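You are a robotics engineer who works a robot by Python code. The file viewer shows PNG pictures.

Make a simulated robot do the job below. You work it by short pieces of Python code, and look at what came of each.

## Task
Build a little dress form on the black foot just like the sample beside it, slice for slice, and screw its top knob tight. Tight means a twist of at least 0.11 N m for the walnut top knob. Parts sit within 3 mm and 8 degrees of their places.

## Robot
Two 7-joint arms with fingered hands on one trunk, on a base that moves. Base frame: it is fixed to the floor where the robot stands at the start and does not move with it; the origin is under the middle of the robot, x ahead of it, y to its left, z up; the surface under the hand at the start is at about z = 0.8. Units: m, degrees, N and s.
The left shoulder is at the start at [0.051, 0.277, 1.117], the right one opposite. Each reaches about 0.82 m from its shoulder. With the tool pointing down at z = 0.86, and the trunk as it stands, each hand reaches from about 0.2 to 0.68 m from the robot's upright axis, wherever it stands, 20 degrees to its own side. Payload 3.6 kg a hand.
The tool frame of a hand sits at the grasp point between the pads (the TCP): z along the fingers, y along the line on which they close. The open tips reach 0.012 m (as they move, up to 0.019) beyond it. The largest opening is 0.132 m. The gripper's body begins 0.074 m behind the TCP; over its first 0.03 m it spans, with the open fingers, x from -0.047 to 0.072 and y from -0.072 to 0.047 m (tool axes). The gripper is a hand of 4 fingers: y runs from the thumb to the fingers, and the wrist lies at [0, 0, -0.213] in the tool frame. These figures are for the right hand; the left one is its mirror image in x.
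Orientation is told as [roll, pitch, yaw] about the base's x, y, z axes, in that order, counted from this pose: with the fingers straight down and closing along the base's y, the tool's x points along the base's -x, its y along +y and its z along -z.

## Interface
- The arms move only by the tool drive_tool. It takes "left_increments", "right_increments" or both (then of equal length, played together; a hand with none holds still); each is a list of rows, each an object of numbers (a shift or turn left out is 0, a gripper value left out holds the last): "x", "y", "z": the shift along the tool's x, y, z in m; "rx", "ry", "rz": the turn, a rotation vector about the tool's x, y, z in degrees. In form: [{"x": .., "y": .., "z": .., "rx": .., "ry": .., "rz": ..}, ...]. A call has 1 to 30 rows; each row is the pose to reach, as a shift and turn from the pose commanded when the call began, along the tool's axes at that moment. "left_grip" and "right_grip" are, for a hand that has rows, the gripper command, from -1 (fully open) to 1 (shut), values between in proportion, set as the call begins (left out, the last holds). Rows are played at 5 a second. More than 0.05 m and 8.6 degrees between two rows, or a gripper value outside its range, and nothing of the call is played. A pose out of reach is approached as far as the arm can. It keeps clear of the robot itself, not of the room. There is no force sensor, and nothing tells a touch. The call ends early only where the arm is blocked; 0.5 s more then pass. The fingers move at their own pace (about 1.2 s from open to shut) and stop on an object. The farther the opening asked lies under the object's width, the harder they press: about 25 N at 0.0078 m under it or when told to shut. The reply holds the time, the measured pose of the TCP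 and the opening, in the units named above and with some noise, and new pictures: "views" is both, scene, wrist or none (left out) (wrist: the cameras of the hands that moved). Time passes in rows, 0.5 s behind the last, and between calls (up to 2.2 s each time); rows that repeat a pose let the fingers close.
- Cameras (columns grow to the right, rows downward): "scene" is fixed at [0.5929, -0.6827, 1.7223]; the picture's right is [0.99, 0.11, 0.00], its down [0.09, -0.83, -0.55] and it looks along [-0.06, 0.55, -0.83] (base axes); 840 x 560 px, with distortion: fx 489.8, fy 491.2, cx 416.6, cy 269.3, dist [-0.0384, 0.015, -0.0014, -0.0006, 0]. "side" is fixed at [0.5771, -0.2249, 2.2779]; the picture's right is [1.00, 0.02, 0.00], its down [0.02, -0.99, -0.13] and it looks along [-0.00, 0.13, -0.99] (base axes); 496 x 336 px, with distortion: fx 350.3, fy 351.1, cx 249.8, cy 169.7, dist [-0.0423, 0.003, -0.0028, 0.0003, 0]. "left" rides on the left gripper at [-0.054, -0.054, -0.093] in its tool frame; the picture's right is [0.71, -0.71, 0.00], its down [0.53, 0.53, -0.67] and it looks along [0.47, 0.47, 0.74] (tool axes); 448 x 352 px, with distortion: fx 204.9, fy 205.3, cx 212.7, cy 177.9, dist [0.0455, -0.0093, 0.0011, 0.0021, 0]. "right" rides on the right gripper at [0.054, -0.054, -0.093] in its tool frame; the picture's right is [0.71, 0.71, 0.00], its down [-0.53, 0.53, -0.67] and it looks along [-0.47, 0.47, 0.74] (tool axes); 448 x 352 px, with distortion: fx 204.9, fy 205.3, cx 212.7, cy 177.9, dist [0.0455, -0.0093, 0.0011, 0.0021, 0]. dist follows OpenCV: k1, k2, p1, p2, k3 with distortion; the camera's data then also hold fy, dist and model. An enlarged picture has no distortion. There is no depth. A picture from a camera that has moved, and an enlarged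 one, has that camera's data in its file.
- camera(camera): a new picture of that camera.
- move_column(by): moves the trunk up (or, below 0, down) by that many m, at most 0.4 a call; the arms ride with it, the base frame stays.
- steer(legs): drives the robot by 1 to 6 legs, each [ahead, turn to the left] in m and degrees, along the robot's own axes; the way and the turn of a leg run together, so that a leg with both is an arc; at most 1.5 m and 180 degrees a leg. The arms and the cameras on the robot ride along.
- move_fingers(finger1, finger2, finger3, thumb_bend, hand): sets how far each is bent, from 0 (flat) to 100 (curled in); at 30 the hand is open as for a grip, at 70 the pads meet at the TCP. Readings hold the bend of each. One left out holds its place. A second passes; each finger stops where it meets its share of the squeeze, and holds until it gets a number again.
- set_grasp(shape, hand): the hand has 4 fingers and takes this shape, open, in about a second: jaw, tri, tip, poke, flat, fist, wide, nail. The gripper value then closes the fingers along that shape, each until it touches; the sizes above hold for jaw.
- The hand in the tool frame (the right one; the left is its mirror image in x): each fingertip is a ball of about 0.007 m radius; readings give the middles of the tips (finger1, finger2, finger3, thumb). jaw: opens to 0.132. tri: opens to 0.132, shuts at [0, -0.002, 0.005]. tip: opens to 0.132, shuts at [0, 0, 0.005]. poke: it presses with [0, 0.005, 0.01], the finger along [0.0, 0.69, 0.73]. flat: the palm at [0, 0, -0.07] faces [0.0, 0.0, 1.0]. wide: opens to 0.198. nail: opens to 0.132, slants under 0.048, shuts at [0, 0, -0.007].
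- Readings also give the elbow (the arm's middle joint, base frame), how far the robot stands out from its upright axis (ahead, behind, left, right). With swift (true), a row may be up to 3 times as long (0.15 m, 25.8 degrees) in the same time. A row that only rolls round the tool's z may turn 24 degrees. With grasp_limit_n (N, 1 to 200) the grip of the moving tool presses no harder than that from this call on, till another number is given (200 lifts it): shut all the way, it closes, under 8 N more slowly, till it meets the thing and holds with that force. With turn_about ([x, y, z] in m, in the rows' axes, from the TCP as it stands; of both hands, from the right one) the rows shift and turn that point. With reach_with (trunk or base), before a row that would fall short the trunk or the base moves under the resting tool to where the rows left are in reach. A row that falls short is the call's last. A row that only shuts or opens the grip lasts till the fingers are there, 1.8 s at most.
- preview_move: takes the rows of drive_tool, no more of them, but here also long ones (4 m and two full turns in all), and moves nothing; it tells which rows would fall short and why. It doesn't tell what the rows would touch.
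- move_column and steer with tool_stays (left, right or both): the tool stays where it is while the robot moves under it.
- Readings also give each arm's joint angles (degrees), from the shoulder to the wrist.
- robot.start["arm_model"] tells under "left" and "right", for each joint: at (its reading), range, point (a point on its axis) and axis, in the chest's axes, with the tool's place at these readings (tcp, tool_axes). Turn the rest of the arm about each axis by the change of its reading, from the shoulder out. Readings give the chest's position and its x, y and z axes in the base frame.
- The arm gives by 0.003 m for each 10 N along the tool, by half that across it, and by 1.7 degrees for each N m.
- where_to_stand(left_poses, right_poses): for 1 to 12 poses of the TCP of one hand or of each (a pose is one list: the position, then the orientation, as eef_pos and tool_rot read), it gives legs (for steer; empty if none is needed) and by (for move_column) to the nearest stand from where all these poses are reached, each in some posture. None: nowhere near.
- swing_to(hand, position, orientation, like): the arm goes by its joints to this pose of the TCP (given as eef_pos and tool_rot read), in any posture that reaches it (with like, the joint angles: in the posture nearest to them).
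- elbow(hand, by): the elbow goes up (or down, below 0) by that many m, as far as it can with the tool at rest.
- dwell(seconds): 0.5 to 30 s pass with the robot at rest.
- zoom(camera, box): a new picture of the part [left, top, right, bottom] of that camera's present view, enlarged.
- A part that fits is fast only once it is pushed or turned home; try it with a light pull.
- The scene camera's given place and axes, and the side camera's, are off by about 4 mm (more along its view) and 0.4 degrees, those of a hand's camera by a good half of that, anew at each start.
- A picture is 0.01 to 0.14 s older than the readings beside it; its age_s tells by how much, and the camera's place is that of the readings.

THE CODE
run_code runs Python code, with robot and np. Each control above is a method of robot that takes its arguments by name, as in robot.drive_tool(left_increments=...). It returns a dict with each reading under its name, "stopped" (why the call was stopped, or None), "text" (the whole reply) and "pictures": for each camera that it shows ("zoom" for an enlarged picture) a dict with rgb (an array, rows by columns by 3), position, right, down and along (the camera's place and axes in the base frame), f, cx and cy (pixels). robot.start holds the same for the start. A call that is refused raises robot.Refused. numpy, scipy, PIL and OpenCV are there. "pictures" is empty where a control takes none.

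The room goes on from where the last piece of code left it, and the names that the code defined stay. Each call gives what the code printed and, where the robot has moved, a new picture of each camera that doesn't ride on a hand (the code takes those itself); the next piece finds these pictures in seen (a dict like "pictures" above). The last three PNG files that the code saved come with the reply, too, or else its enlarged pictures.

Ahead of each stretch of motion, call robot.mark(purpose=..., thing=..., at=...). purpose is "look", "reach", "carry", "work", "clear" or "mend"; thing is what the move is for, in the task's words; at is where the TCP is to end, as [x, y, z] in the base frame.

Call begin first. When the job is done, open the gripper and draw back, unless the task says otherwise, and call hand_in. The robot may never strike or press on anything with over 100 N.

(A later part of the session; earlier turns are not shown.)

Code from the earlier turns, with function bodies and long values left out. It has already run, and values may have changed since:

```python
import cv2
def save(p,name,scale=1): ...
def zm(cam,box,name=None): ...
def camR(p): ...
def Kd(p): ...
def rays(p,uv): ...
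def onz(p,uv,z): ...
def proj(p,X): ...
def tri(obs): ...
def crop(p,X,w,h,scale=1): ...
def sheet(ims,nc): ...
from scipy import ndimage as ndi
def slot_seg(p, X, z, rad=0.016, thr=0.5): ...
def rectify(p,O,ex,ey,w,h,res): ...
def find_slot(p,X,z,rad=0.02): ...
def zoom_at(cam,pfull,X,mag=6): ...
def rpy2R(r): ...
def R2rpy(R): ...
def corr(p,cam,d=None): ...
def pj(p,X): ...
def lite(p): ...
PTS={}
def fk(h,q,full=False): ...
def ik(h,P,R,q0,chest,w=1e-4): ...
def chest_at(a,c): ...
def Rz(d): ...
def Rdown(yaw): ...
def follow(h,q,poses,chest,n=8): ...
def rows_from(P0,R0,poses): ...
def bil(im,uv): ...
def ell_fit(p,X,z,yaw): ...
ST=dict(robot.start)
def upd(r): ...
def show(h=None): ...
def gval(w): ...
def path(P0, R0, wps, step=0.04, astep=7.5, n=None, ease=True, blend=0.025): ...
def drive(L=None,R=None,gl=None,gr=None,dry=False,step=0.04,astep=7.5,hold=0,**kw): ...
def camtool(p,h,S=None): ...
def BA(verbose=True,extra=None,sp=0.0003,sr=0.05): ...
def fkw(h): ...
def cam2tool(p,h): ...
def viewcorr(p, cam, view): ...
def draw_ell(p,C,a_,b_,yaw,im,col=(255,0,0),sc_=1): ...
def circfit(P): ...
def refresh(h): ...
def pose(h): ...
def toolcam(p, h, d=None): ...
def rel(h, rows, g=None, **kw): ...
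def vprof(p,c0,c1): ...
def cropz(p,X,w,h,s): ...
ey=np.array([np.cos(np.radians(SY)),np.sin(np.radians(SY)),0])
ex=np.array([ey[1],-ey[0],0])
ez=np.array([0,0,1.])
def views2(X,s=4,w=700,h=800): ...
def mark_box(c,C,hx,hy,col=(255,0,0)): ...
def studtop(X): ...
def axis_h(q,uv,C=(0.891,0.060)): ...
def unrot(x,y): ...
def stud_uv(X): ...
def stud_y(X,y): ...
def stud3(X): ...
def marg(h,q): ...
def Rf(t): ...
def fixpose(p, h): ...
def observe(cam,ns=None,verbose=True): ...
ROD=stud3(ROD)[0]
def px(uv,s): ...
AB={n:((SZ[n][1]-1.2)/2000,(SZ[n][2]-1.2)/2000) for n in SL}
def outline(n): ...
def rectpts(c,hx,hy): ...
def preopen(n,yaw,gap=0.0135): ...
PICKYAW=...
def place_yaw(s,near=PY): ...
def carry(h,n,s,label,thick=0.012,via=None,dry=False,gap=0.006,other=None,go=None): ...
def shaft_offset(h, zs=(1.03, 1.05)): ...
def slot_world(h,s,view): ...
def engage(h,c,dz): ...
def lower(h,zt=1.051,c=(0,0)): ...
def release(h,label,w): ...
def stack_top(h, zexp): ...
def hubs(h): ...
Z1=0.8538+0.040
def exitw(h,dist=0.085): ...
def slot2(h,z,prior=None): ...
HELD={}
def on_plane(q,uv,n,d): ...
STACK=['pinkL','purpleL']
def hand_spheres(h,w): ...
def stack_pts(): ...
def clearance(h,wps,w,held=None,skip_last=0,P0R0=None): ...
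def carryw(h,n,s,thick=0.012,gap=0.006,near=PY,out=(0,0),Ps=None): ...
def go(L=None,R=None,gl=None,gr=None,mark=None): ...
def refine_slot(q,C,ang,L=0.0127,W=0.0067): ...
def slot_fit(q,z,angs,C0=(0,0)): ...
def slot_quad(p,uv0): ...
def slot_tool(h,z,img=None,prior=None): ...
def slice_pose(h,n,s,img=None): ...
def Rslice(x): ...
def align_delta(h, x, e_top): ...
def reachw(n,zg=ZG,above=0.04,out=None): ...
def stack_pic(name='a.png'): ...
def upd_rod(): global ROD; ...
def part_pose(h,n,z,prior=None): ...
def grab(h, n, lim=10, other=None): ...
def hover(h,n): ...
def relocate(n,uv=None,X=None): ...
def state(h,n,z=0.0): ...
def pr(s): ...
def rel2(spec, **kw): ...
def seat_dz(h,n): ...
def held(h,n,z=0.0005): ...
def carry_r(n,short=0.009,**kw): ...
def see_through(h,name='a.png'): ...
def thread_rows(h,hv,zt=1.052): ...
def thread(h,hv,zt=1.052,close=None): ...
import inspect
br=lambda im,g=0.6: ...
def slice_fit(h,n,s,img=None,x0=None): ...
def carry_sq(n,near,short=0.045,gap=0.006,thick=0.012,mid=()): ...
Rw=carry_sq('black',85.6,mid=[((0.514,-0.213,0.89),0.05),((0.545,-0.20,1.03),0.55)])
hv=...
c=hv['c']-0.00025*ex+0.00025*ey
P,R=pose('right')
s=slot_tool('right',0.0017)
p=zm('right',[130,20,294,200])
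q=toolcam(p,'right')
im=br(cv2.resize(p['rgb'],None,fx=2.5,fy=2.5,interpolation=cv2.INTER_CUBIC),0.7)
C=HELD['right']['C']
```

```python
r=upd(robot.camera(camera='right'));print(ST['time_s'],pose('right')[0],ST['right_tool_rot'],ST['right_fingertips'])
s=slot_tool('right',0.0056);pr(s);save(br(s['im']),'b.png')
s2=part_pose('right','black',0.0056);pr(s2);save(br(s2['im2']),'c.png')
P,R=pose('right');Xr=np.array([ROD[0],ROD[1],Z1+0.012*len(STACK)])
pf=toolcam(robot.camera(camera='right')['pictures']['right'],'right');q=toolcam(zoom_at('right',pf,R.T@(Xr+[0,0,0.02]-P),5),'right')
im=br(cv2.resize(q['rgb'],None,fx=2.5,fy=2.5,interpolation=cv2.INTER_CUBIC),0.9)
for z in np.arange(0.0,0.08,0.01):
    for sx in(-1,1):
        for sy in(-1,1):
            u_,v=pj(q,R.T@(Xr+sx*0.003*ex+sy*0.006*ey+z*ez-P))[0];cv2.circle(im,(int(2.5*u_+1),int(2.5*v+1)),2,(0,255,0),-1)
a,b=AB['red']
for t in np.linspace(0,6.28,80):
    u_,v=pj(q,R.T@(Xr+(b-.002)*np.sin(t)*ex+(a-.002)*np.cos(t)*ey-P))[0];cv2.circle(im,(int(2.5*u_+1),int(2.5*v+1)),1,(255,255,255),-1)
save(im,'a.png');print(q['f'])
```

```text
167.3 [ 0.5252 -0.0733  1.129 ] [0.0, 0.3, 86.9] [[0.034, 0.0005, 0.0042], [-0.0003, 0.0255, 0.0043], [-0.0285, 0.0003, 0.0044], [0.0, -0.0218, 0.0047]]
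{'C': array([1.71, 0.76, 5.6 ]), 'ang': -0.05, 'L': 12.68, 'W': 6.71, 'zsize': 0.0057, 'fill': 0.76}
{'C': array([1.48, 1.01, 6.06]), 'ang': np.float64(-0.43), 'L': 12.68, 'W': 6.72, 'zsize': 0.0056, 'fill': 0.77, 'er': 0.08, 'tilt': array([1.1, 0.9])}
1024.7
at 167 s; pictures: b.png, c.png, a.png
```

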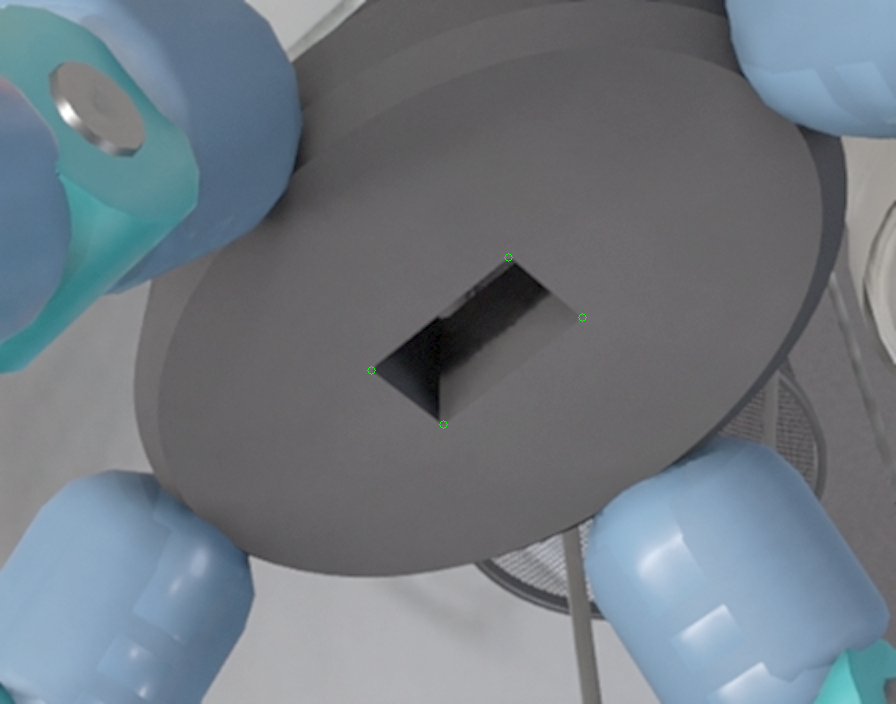

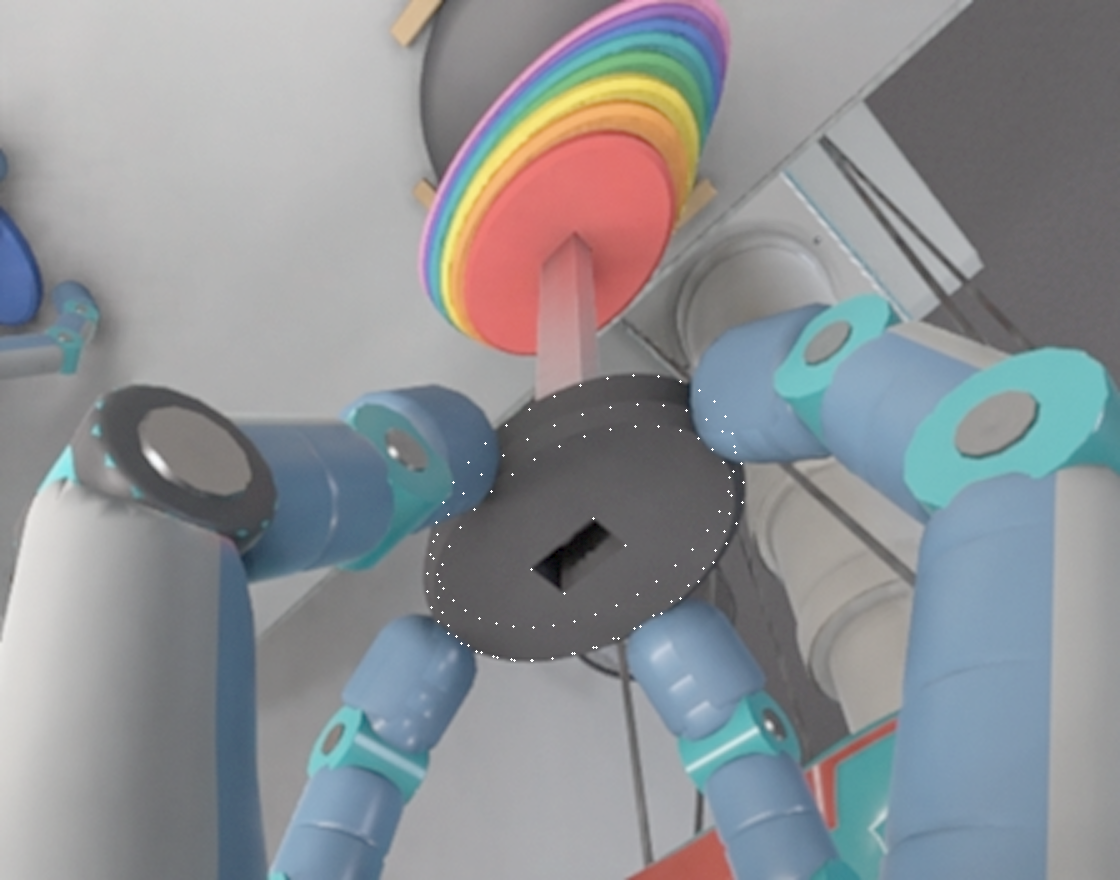

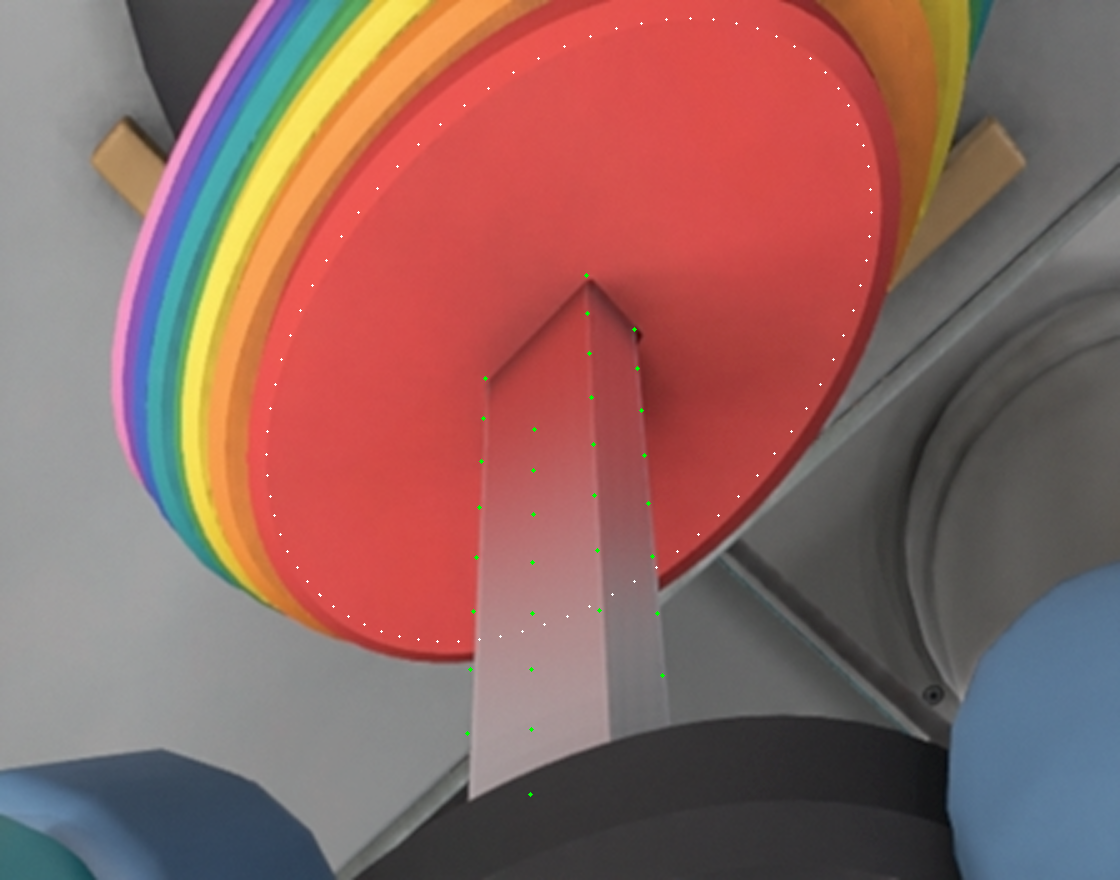

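```python
hv=dict(c=np.array([0.0004,0.0010,0]),rv=np.array([0,0,-1.0]))
robot.mark(purpose='carry',thing='black slice',at=[float(ROD[0]),float(ROD[1]),1.052])
p=thread('right',hv);save(cv2.resize(p['rgb'],None,fx=2,fy=2),'a.png');show()
```

```text
right at [ 0.5261 -0.0716  1.0521] [0.0, 0.3, 85.9] 0.0385
left [0.6921, 0.1477, 0.8211] [0.0, 0.0, 101.1] w 0.0686 jaw bend [49.0, 49.0, 49.0, 49.0] q [90.9, 27.8, -114.9, 67.3, -67.8, 53.4, 60.1]
right [0.527, -0.0721, 1.0523] [0.0, 0.3, 85.9] w 0.0385 jaw bend [54.0, 59.0, 56.0, 61.0] q [96.0, 40.8, -73.0, 111.2, 101.4, -89.0, -85.7]
t 169.6 stopped None base [0.1597, -0.0037, -0.1] chest [0.163, -0.0004, 1.1835]
at 170 s; pictures: scene, side, a.png
```

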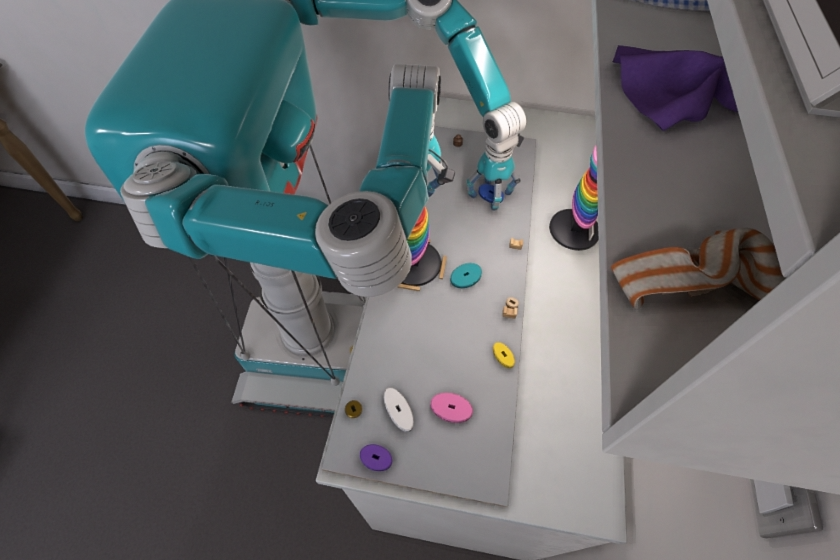

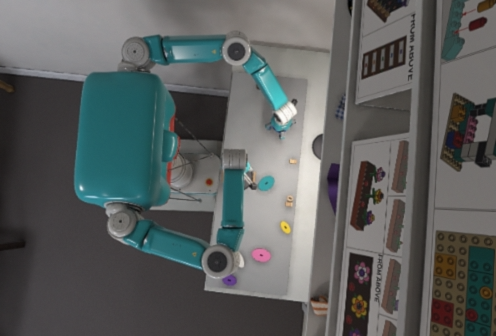

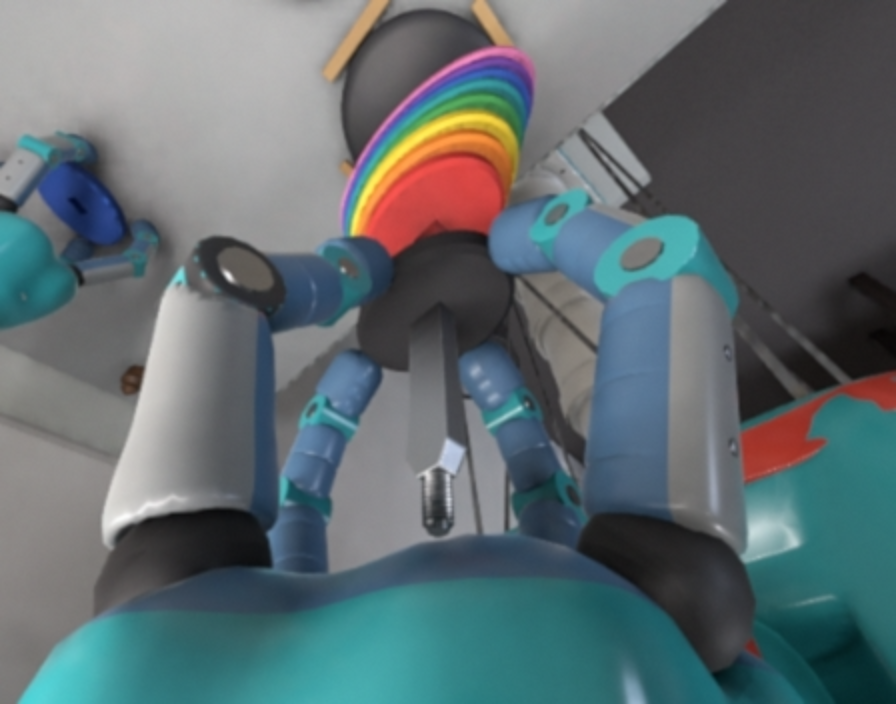

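```python
robot.mark(purpose='clear',thing='black slice',at=list(map(float,pose('right')[0])))
rel2({'right':([([0,0,0],)]*3,gval(0.064))});print(ST['right_fingertips'])
STACK.append('black')
p=robot.camera(camera='right')['pictures']['right'];save(cv2.resize(p['rgb'],None,fx=2,fy=2),'a.png')
P,R=pose('right');dc=Rz(310.6)[:,0]
Rw=[(P+0.075*dc+[0,0,0.012],R,0.032)]+reachw('purpleS')
print(preopen('purpleS',PICKYAW['purpleS']),clearance('right',Rw,0.064));drive(None,Rw,dry=True)
```

```text
[[0.0392, -0.0005, 0.0048], [-0.0004, 0.0383, 0.005], [-0.0391, -0.0001, 0.0054], [0.0005, -0.0383, 0.0055]]
(np.float64(0.062), (np.float64(0.033774770462191225), 'white')) min clearance 12.8 mm at [ 0.551 -0.101  1.058]
26 rows: ['every row is in reach']
at 171 s; pictures: scene, side, a.png
```

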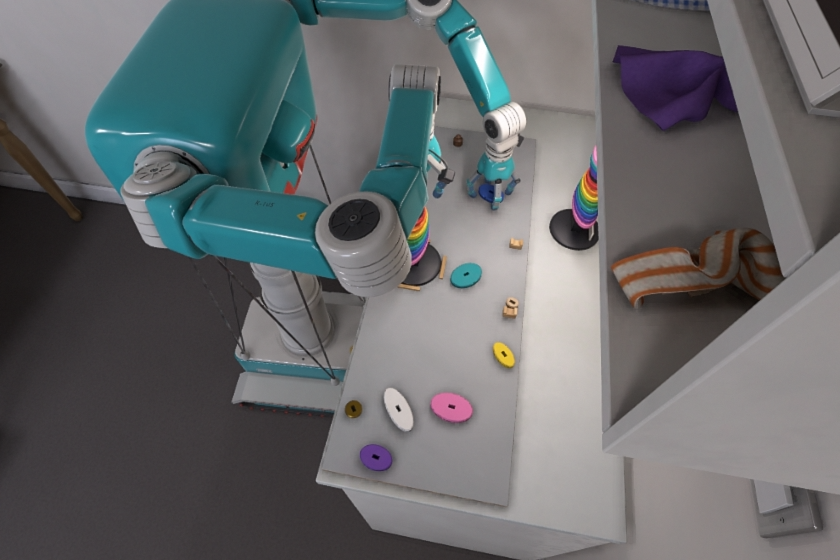

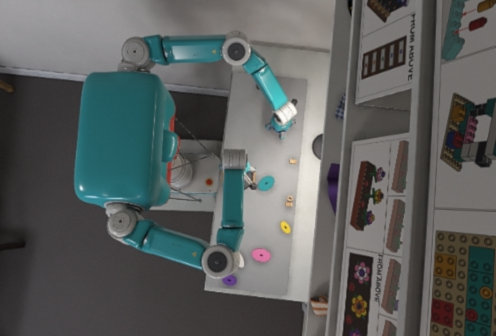

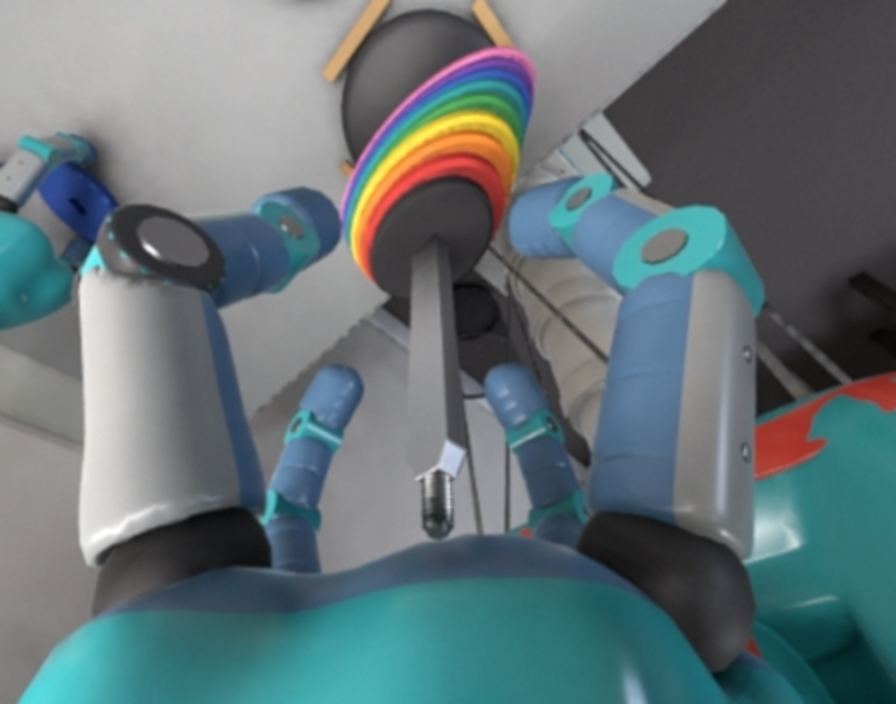

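```python
go(R=Rw,mark=('reach','small purple slice',Rw[-1][0]))
stack_pic('a.png')
s=part_pose('right','purpleS',pose('right')[0][2]-PTS['purpleS'][2]);pr(s);save(s['im2'],'b.png')
```

```text
left [0.6917, 0.1479, 0.8209] [0.0, 0.0, 101.1] w 0.0685 jaw bend [49.0, 49.0, 49.0, 49.0] q [90.7, 27.6, -114.9, 67.1, -67.8, 53.4, 60.0]
right [0.4988, -0.4967, 0.8215] [0.1, -0.1, -58.9] w 0.0643 jaw bend [51.0, 51.0, 50.0, 51.0] q [54.3, 92.1, -88.7, 107.6, 85.8, -51.2, -2.2]
t 177.0 stopped None base [0.1597, -0.0037, -0.1] chest [0.1628, 0.0009, 1.1846]
{'C': array([ 0.01, -0.07,  0.87]), 'ang': np.float64(-44.98), 'L': 12.59, 'W': 6.66, 'zsize': 0.0015, 'fill': 0.98, 'er': 0.25, 'tilt': array([ 0.6, -0.5])}
at 177 s; pictures: scene, side, a.png, b.png
```

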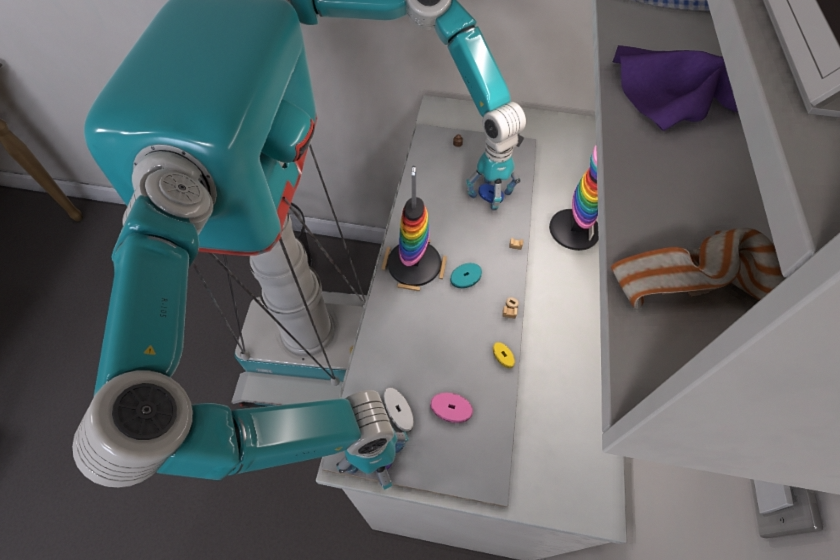

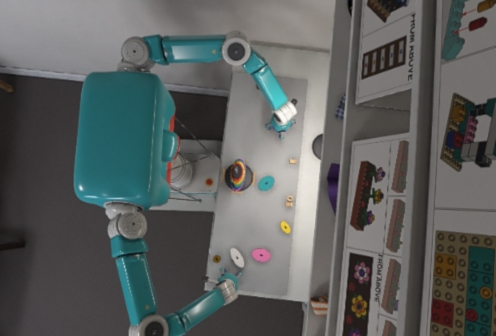

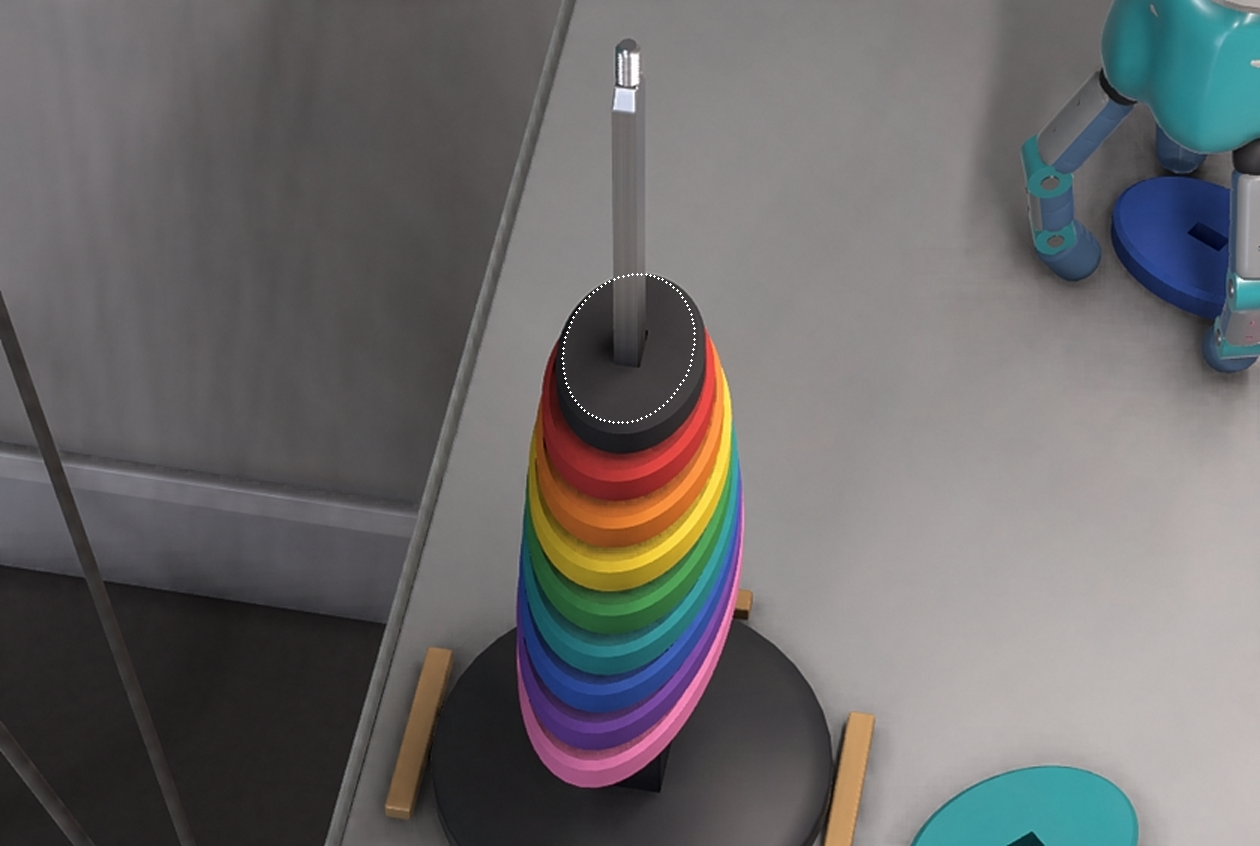

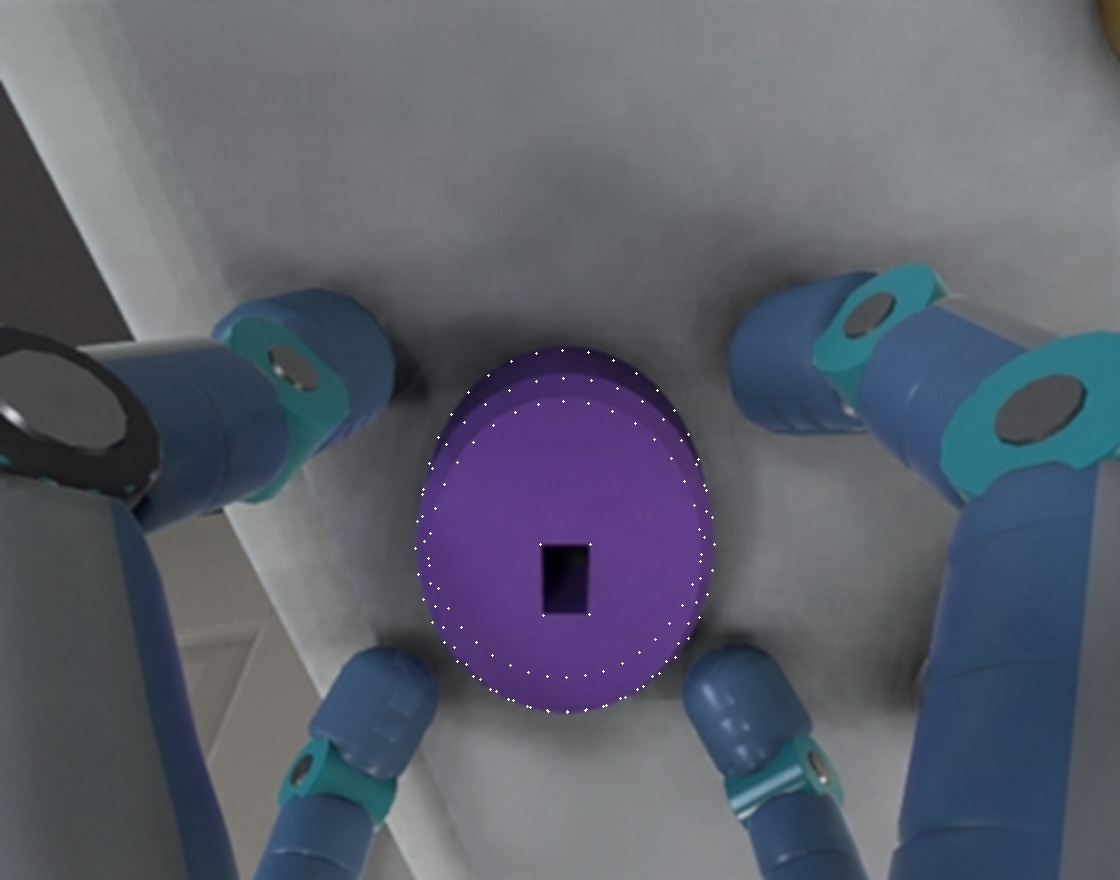

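```python
print(ROD); upd_rod(); print(ROD)
def pick(h,n,label,n_hold=8,F=7,dxy=(0,0)):
    dz=seat_dz(h,n);P=pose(h)[0]
    robot.mark(purpose='reach',thing=label,at=list(map(float,P+[dxy[0],dxy[1],dz])))
    rel2({h:([([dxy[0],dxy[1],dz],)]*n_hold,1)},grasp_limit_n=F);print(ST[h+'_fingertips'])
    robot.mark(purpose='carry',thing=label,at=list(map(float,P+[0,0,0.015])))
    rel2({h:([([0,0,0.007],),([0,0,0.015],)],None)});print(ST[h+'_fingertips'])
    return held(h,n)
s=pick('right','purpleS','small purple slice');save(s['im2'],'b.png')
```

```text
[ 0.5251 -0.0739  1.1086]
rod top [ 0.5255 -0.074   1.1086] 0.99 0.93 used
[ 0.5255 -0.074   1.1086]
before closing purpleS [ 0.06 -0.11  0.87] -45.02 12.59 6.65
[[0.0285, 0.0001, 0.0036], [0.0004, 0.0301, 0.0048], [-0.0295, 0.0005, 0.0042], [0.0009, -0.0264, 0.005]]
[[0.0285, 0.0001, 0.0036], [0.0004, 0.0301, 0.0048], [-0.0299, -0.0001, 0.0043], [0.0009, -0.0264, 0.005]]
purpleS t 180.0 z 0.8331 w 0.0455 r [0.0285, 0.0301, 0.0299, 0.0264]
{'C': array([-0.3 ,  0.58,  0.37]), 'ang': np.float64(-42.74), 'L': 12.55, 'W': 6.63, 'zsize': 0.0016, 'fill': 0.94, 'er': 0.32, 'tilt': array([1.6, 0. ])}
at 180 s; pictures: scene, side, b.png
```

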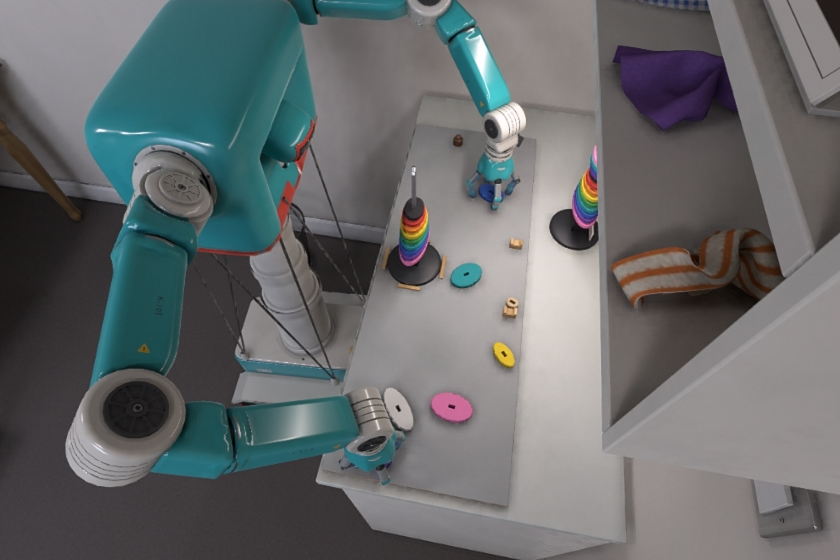

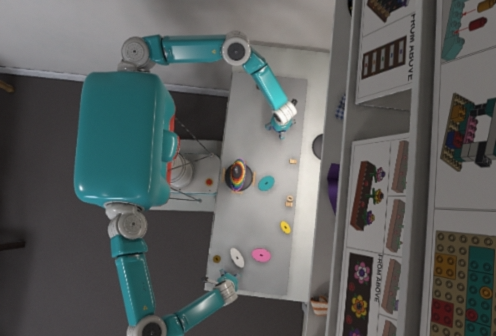

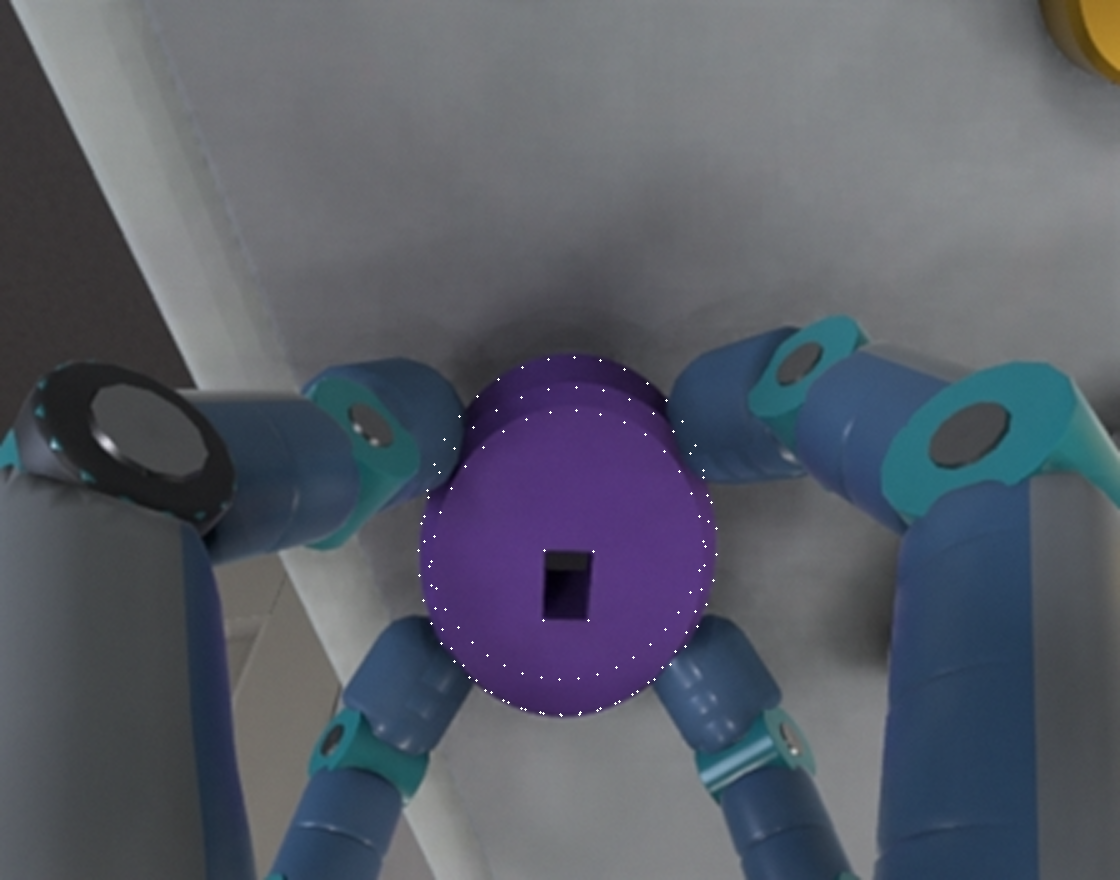

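```python
Rw=carry_r('purpleS');print(clearance('right',Rw,0.046,held='purpleS',skip_last=3))
go(R=Rw,mark=('carry','small purple slice',Rw[-1][0]))
hv=hover('right','purpleS');save(HELD['right']['im2'],'b.png')
hv=see_through('right','a.png')
```

```text
min clearance 14.4 mm at [ 0.524 -0.094  1.135]
left [0.6931, 0.1466, 0.8219] [0.1, 0.0, 101.2] w 0.069 jaw bend [49.0, 49.0, 49.0, 49.0] q [90.9, 27.7, -114.9, 67.2, -67.8, 53.6, 60.1]
right [0.5265, -0.0842, 1.1275] [0.1, 0.0, 42.7] w 0.0452 jaw bend [58.0, 56.0, 56.0, 57.0] q [103.0, 44.8, -68.4, 108.4, 110.8, -94.4, -45.5]
t 183.9 stopped None base [0.1597, -0.0037, -0.1] chest [0.1638, -0.0001, 1.1838]
{'C': array([-2.41,  1.74,  5.  ]), 'ang': np.float64(-44.42), 'L': 12.07, 'W': 6.41, 'zsize': 0.0049, 'fill': 0.96, 'er': 0.41, 'tilt': array([ 1.5, -1.2])}
moved in grip 5.2 mm; slot-stud mm: readings [ 0.56 -6.98 14.31] landmarks(1) [-0.07 -6.52 14.3 ] scene None
turn [ 0.2  1.8 -1.5] shift [0.15 6.52 0.  ]
stud vs readings (ex,ey) mm 0.02 -0.36 score 0.20
turn [ 0.   0.  -1.5] shift [-0.49  6.61  0.  ]
at 184 s; pictures: scene, side, b.png, a.png
```

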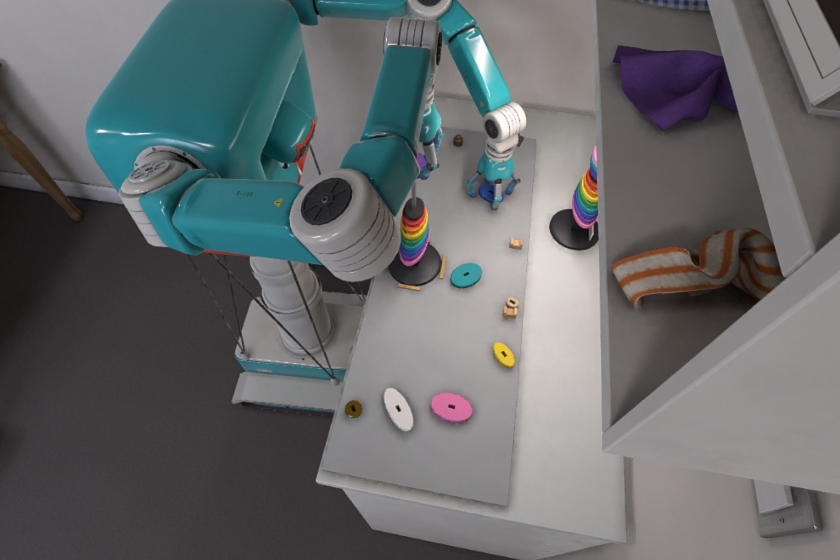

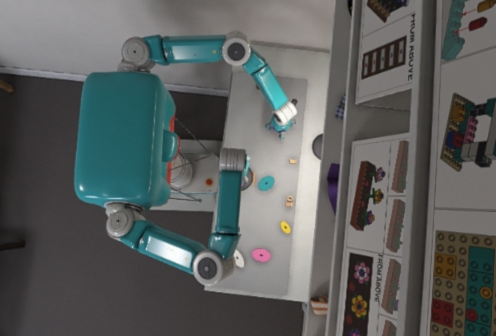

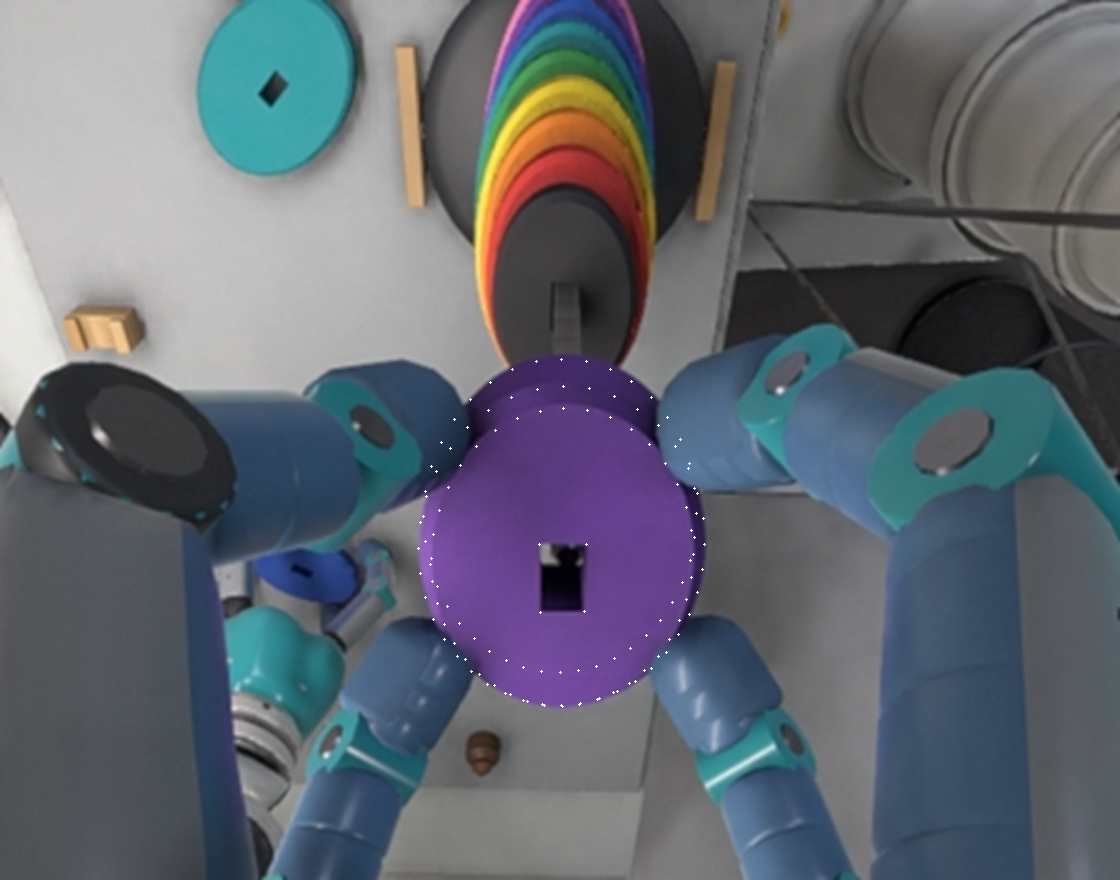

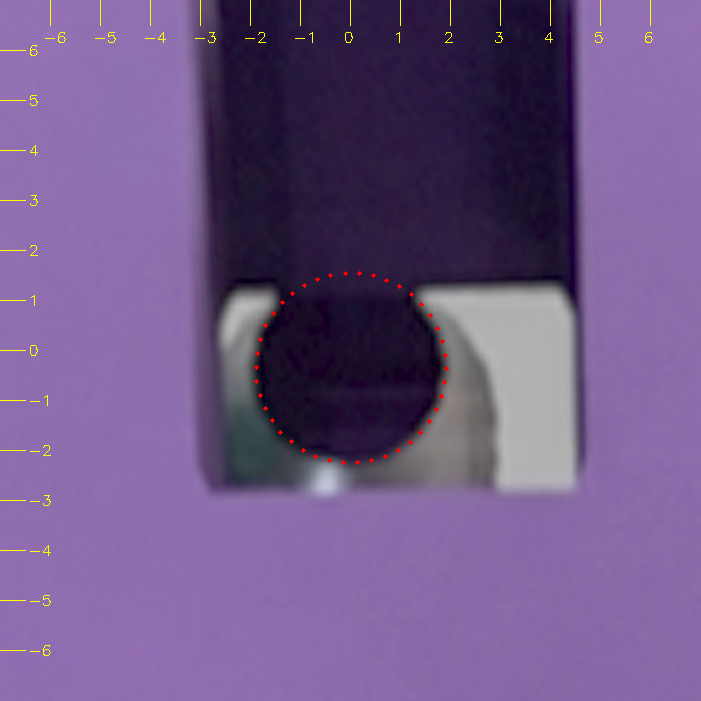

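```python
def thread(h,hv,zt=1.052,close=None,F=5):
    spec={h:(thread_rows(h,hv,zt),None)}
    if close: spec[close[0]]=([([0,0,seat_dz(*close)],)],1)
    rel2(spec,grasp_limit_n=F);print(h,'at',pose(h)[0],ST[h+'_tool_rot'],ST[h+'_grip_width'])
    return robot.camera(camera=h)['pictures'][h]
robot.mark(purpose='carry',thing='small purple slice',at=[float(ROD[0]),float(ROD[1]),1.052])
p=thread('right',hv,close=('left','blueS'));save(cv2.resize(p['rgb'],None,fx=2,fy=2),'a.png');show();print(ST['left_fingertips'])
```

```text
before closing blueS [-0.52 -0.26  0.81] -44.62 12.78 6.86
right at [ 0.5253 -0.0766  1.0512] [0.2, 0.1, 41.3] 0.0443
left [0.6928, 0.1465, 0.8219] [0.1, 0.1, 101.2] w 0.0504 jaw bend [53.0, 54.0, 55.0, 55.0] q [90.9, 27.8, -114.9, 67.3, -67.8, 53.5, 60.1]
right [0.5259, -0.0768, 1.052] [0.2, 0.1, 41.3] w 0.0443 jaw bend [57.0, 56.0, 56.0, 58.0] q [96.0, 42.0, -73.3, 112.2, 101.8, -88.4, -41.3]
t 186.4 stopped None base [0.1597, -0.0037, -0.1] chest [0.1636, 0.0, 1.1838]
[[-0.0339, -0.0004, 0.0047], [0.0003, 0.0331, 0.0053], [0.0315, -0.0003, 0.0049], [-0.0001, -0.0305, 0.0056]]
at 186 s; pictures: scene, side, a.png
```

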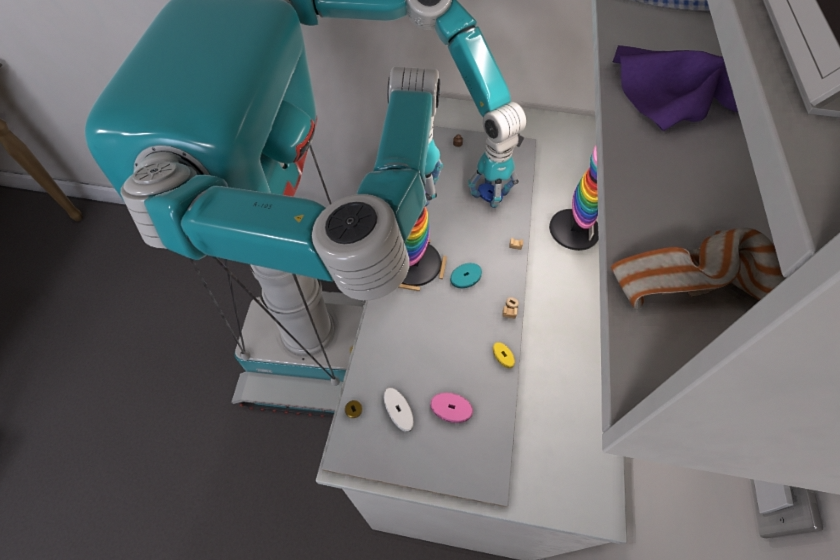

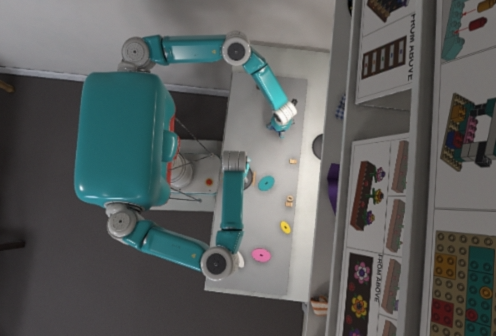

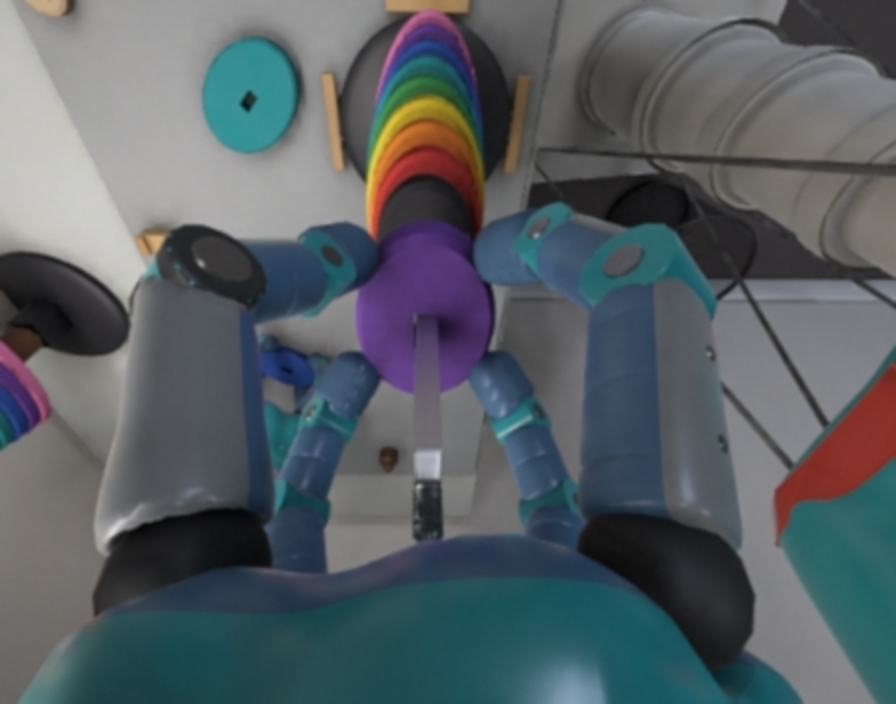

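```python
robot.mark(purpose='clear',thing='small purple slice',at=list(map(float,pose('right')[0])))
print(preopen('pinkS',PICKYAW['pinkS']))
rel2({'right':([([0,0,0],)]*3,gval(0.076)),'left':([([0,0,0],),([0,0,0.007],),([0,0,0.015],)],None)})
STACK.append('purpleS');show()
s=held('left','blueS');save(s['im2'],'b.png')
p=robot.camera(camera='right')['pictures']['right'];save(cv2.resize(p['rgb'],None,fx=2,fy=2),'a.png')
```

```text
(np.float64(0.076), (np.float64(0.030632668385413942), 'white'))
left [0.6912, 0.1464, 0.8358] [0.1, 0.1, 101.2] w 0.0507 jaw bend [53.0, 55.0, 55.0, 55.0] q [92.3, 28.9, -114.6, 68.9, -67.5, 54.3, 60.5]
right [0.5269, -0.0778, 1.0516] [0.2, 0.1, 41.3] w 0.075 jaw bend [47.0, 47.0, 47.0, 47.0] q [96.1, 42.1, -73.2, 112.2, 101.8, -88.4, -41.3]
t 189.2 stopped None base [0.1597, -0.0037, -0.1] chest [0.1639, 0.0, 1.1838]
blueS t 189.2 z 0.8348 w 0.0507 r [0.0339, 0.0323, 0.0315, 0.0305]
{'C': array([-1.08,  2.34,  0.07]), 'ang': np.float64(-36.37), 'L': 12.72, 'W': 10.44, 'zsize': -0.0144, 'fill': 0.7, 'er': 0.37, 'tilt': array([ 3.9, -4.3])}
Traceback (most recent call last):
  File "code105", line 5, in <module>
    s=held('left','blueS');save(s['im2'],'b.png')
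  File "code78", line 19, in held
    assert abs(s['L']-12.7)<0.5 and abs(s['W']-6.7)<0.35
           ^^^^^^^^^^^^^^^^^^^^^^^^^^^^^^^^^^^^^^^^^^^^^
AssertionError
at 189 s; pictures: scene, side, 944_zoom.png, 945_zoom.png
```

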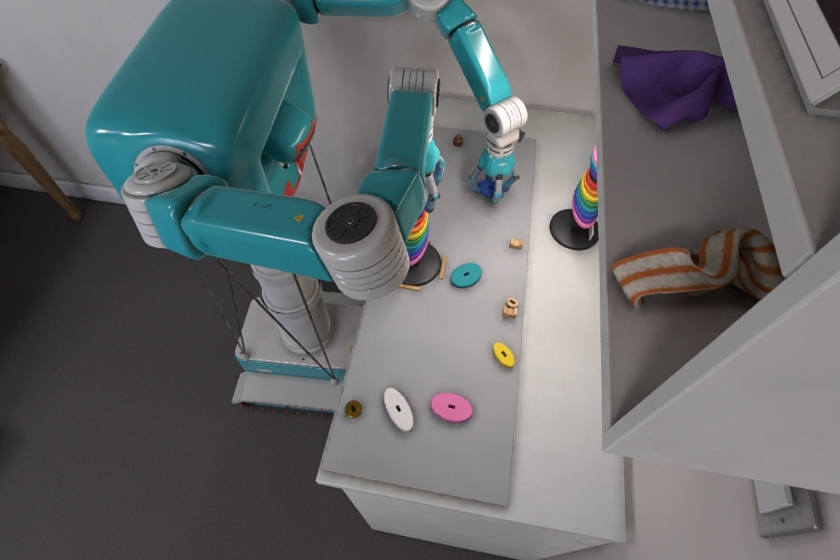

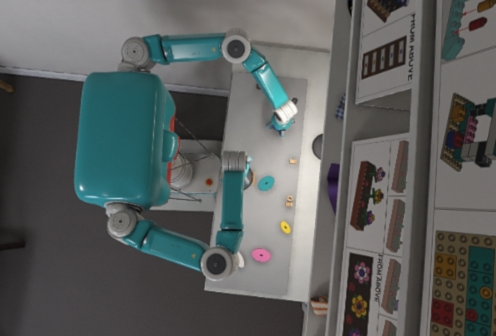

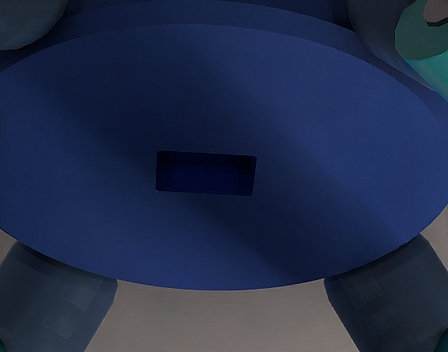

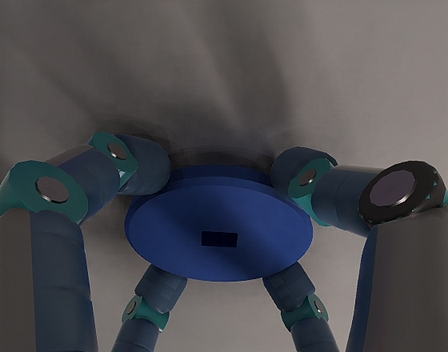

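```python
def refine_quad(p,Q,rngs=(4,2)):
    f=ndi.gaussian_filter(p['rgb'].astype(float),(0.7,0.7,0));lf=np.log(f+25)
    for rng in rngs:
        lines=[]
        for i in range(4):
            a,b=Q[i],Q[(i+1)%4];t=np.linspace(0.15,0.85,20);pts=a+t[:,None]*(b-a);n=np.array([(b-a)[1],-(b-a)[0]]);n/=np.linalg.norm(n)
            if n@((a+b)/2-Q.mean(0))<0:n=-n
            s=np.arange(-rng-2,rng+2.01,0.25);g=np.linalg.norm(np.gradient(bil(lf,pts[:,None,:]+s[None,:,None]*n),axis=1),axis=2);offs=[]
            for gi in g:
                pk=[j for j in range(4,len(s)-4) if gi[j]>=gi[j-1] and gi[j]>=gi[j+1] and gi[j]>max(0.4*gi.max(),0.012)];j=pk[-1] if pk else np.argmax(gi[4:-4])+4
                w=np.clip(gi[j-3:j+4]-0.5*gi[j],0,None);offs.append((w*s[j-3:j+4]).sum()/w.sum())
            E=pts+np.array(offs)[:,None]*n;vx,vy,x0,y0=cv2.fitLine(E.astype(np.float32),cv2.DIST_L1,0,0.01,0.01).ravel();lines.append((np.array([x0,y0]),np.array([vx,vy])))
        Q=np.array([lines[i-1][0]+lines[i-1][1]*np.linalg.solve(np.c_[lines[i-1][1],-lines[i][1]],lines[i][0]-lines[i-1][0])[0] for i in range(4)])
    return Q
SQ=np.array([[sx*0.00635,sy*0.00335,0] for sx,sy in((1,1),(1,-1),(-1,-1),(-1,1))])
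def slot_search(p,q,z,angs):
    f=np.log(ndi.gaussian_filter(p['rgb'].astype(float),(1.2,1.2,0))+20);G=np.sqrt((np.gradient(f,axis=0)**2+np.gradient(f,axis=1)**2).sum(2));G=np.sqrt(np.minimum(G,0.12))
    t=np.linspace(0.1,0.9,9)[:,None];B=np.vstack([SQ[i]*(1-t)+SQ[(i+1)%4]*t for i in range(4)]);best=(-1,)
    g=np.arange(-0.007,0.0071,0.0002);Cs=np.array([(x,y,z) for x in g for y in g])
    for an in angs:
        U=pj(q,(Cs[:,None]+(B@Rz(an).T)[None]).reshape(-1,3));U=np.clip(np.rint(U).astype(int),0,[G.shape[1]-1,G.shape[0]-1])
        S=G[U[:,1],U[:,0]].reshape(len(Cs),4,-1).mean(2);S=S.mean(1)+S.min(1);i=np.argmax(S)
        if S[i]>best[0]: best=(S[i],Cs[i],an)
    return pj(q,SQ@Rz(best[2]).T+best[1]),best[0]
EXPANG={'left':-45,'right':-45}
def slot_tool(h,z,img=None,prior=None):
    pf=toolcam(robot.camera(camera=h)['pictures'][h],h)
    p=zoom_at(h,pf,[0,0,z],4.5);q=toolcam(p,h);a0=EXPANG[h] if prior is None else prior
    Q,fill=slot_search(p,q,z,a0+np.arange(-12,12.1,2));Q=refine_quad(p,Q);X=onz(q,Q,z)
    e=[X[1]-X[0]+X[2]-X[3],X[2]-X[1]+X[3]-X[0]];e.sort(key=lambda v:-np.linalg.norm(v));L,W=[np.linalg.norm(v)*500 for v in e]
    a1=np.degrees(np.arctan2(e[0][1],e[0][0]));a2=np.degrees(np.arctan2(e[1][1],e[1][0]))+90;an=a1+0.2*((a2-a1+90)%180-90);an+=180*round((a0-an)/180)
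    zs=q['position'][2]+(z-q['position'][2])*(19.4/(L+W))
    im=cv2.resize(p['rgb'],None,fx=2,fy=2,interpolation=cv2.INTER_CUBIC)
    for u_,v in Q: cv2.circle(im,(int(2*u_+1),int(2*v+1)),4,(0,255,0),1)
    if img: save(im,img)
    return dict(C=X.mean(0),ang=round(float(an),2),L=round(float(L),2),W=round(float(W),2),zsize=round(float(zs),4),fill=round(float(fill),2),q=q,im=im)
s=held('left','blueS');save(br(s['im']),'a.png');save(br(s['im2']),'b.png')
```

```text
blueS t 189.2 z 0.8348 w 0.0507 r [0.0339, 0.0323, 0.0315, 0.0305]
{'C': array([-2.15,  1.06,  0.26]), 'ang': np.float64(-40.23), 'L': 12.68, 'W': 6.75, 'zsize': 0.0004, 'fill': 0.69, 'er': 0.26, 'tilt': array([ 0.7, -1.1])}
at 189 s; pictures: a.png, b.png
```

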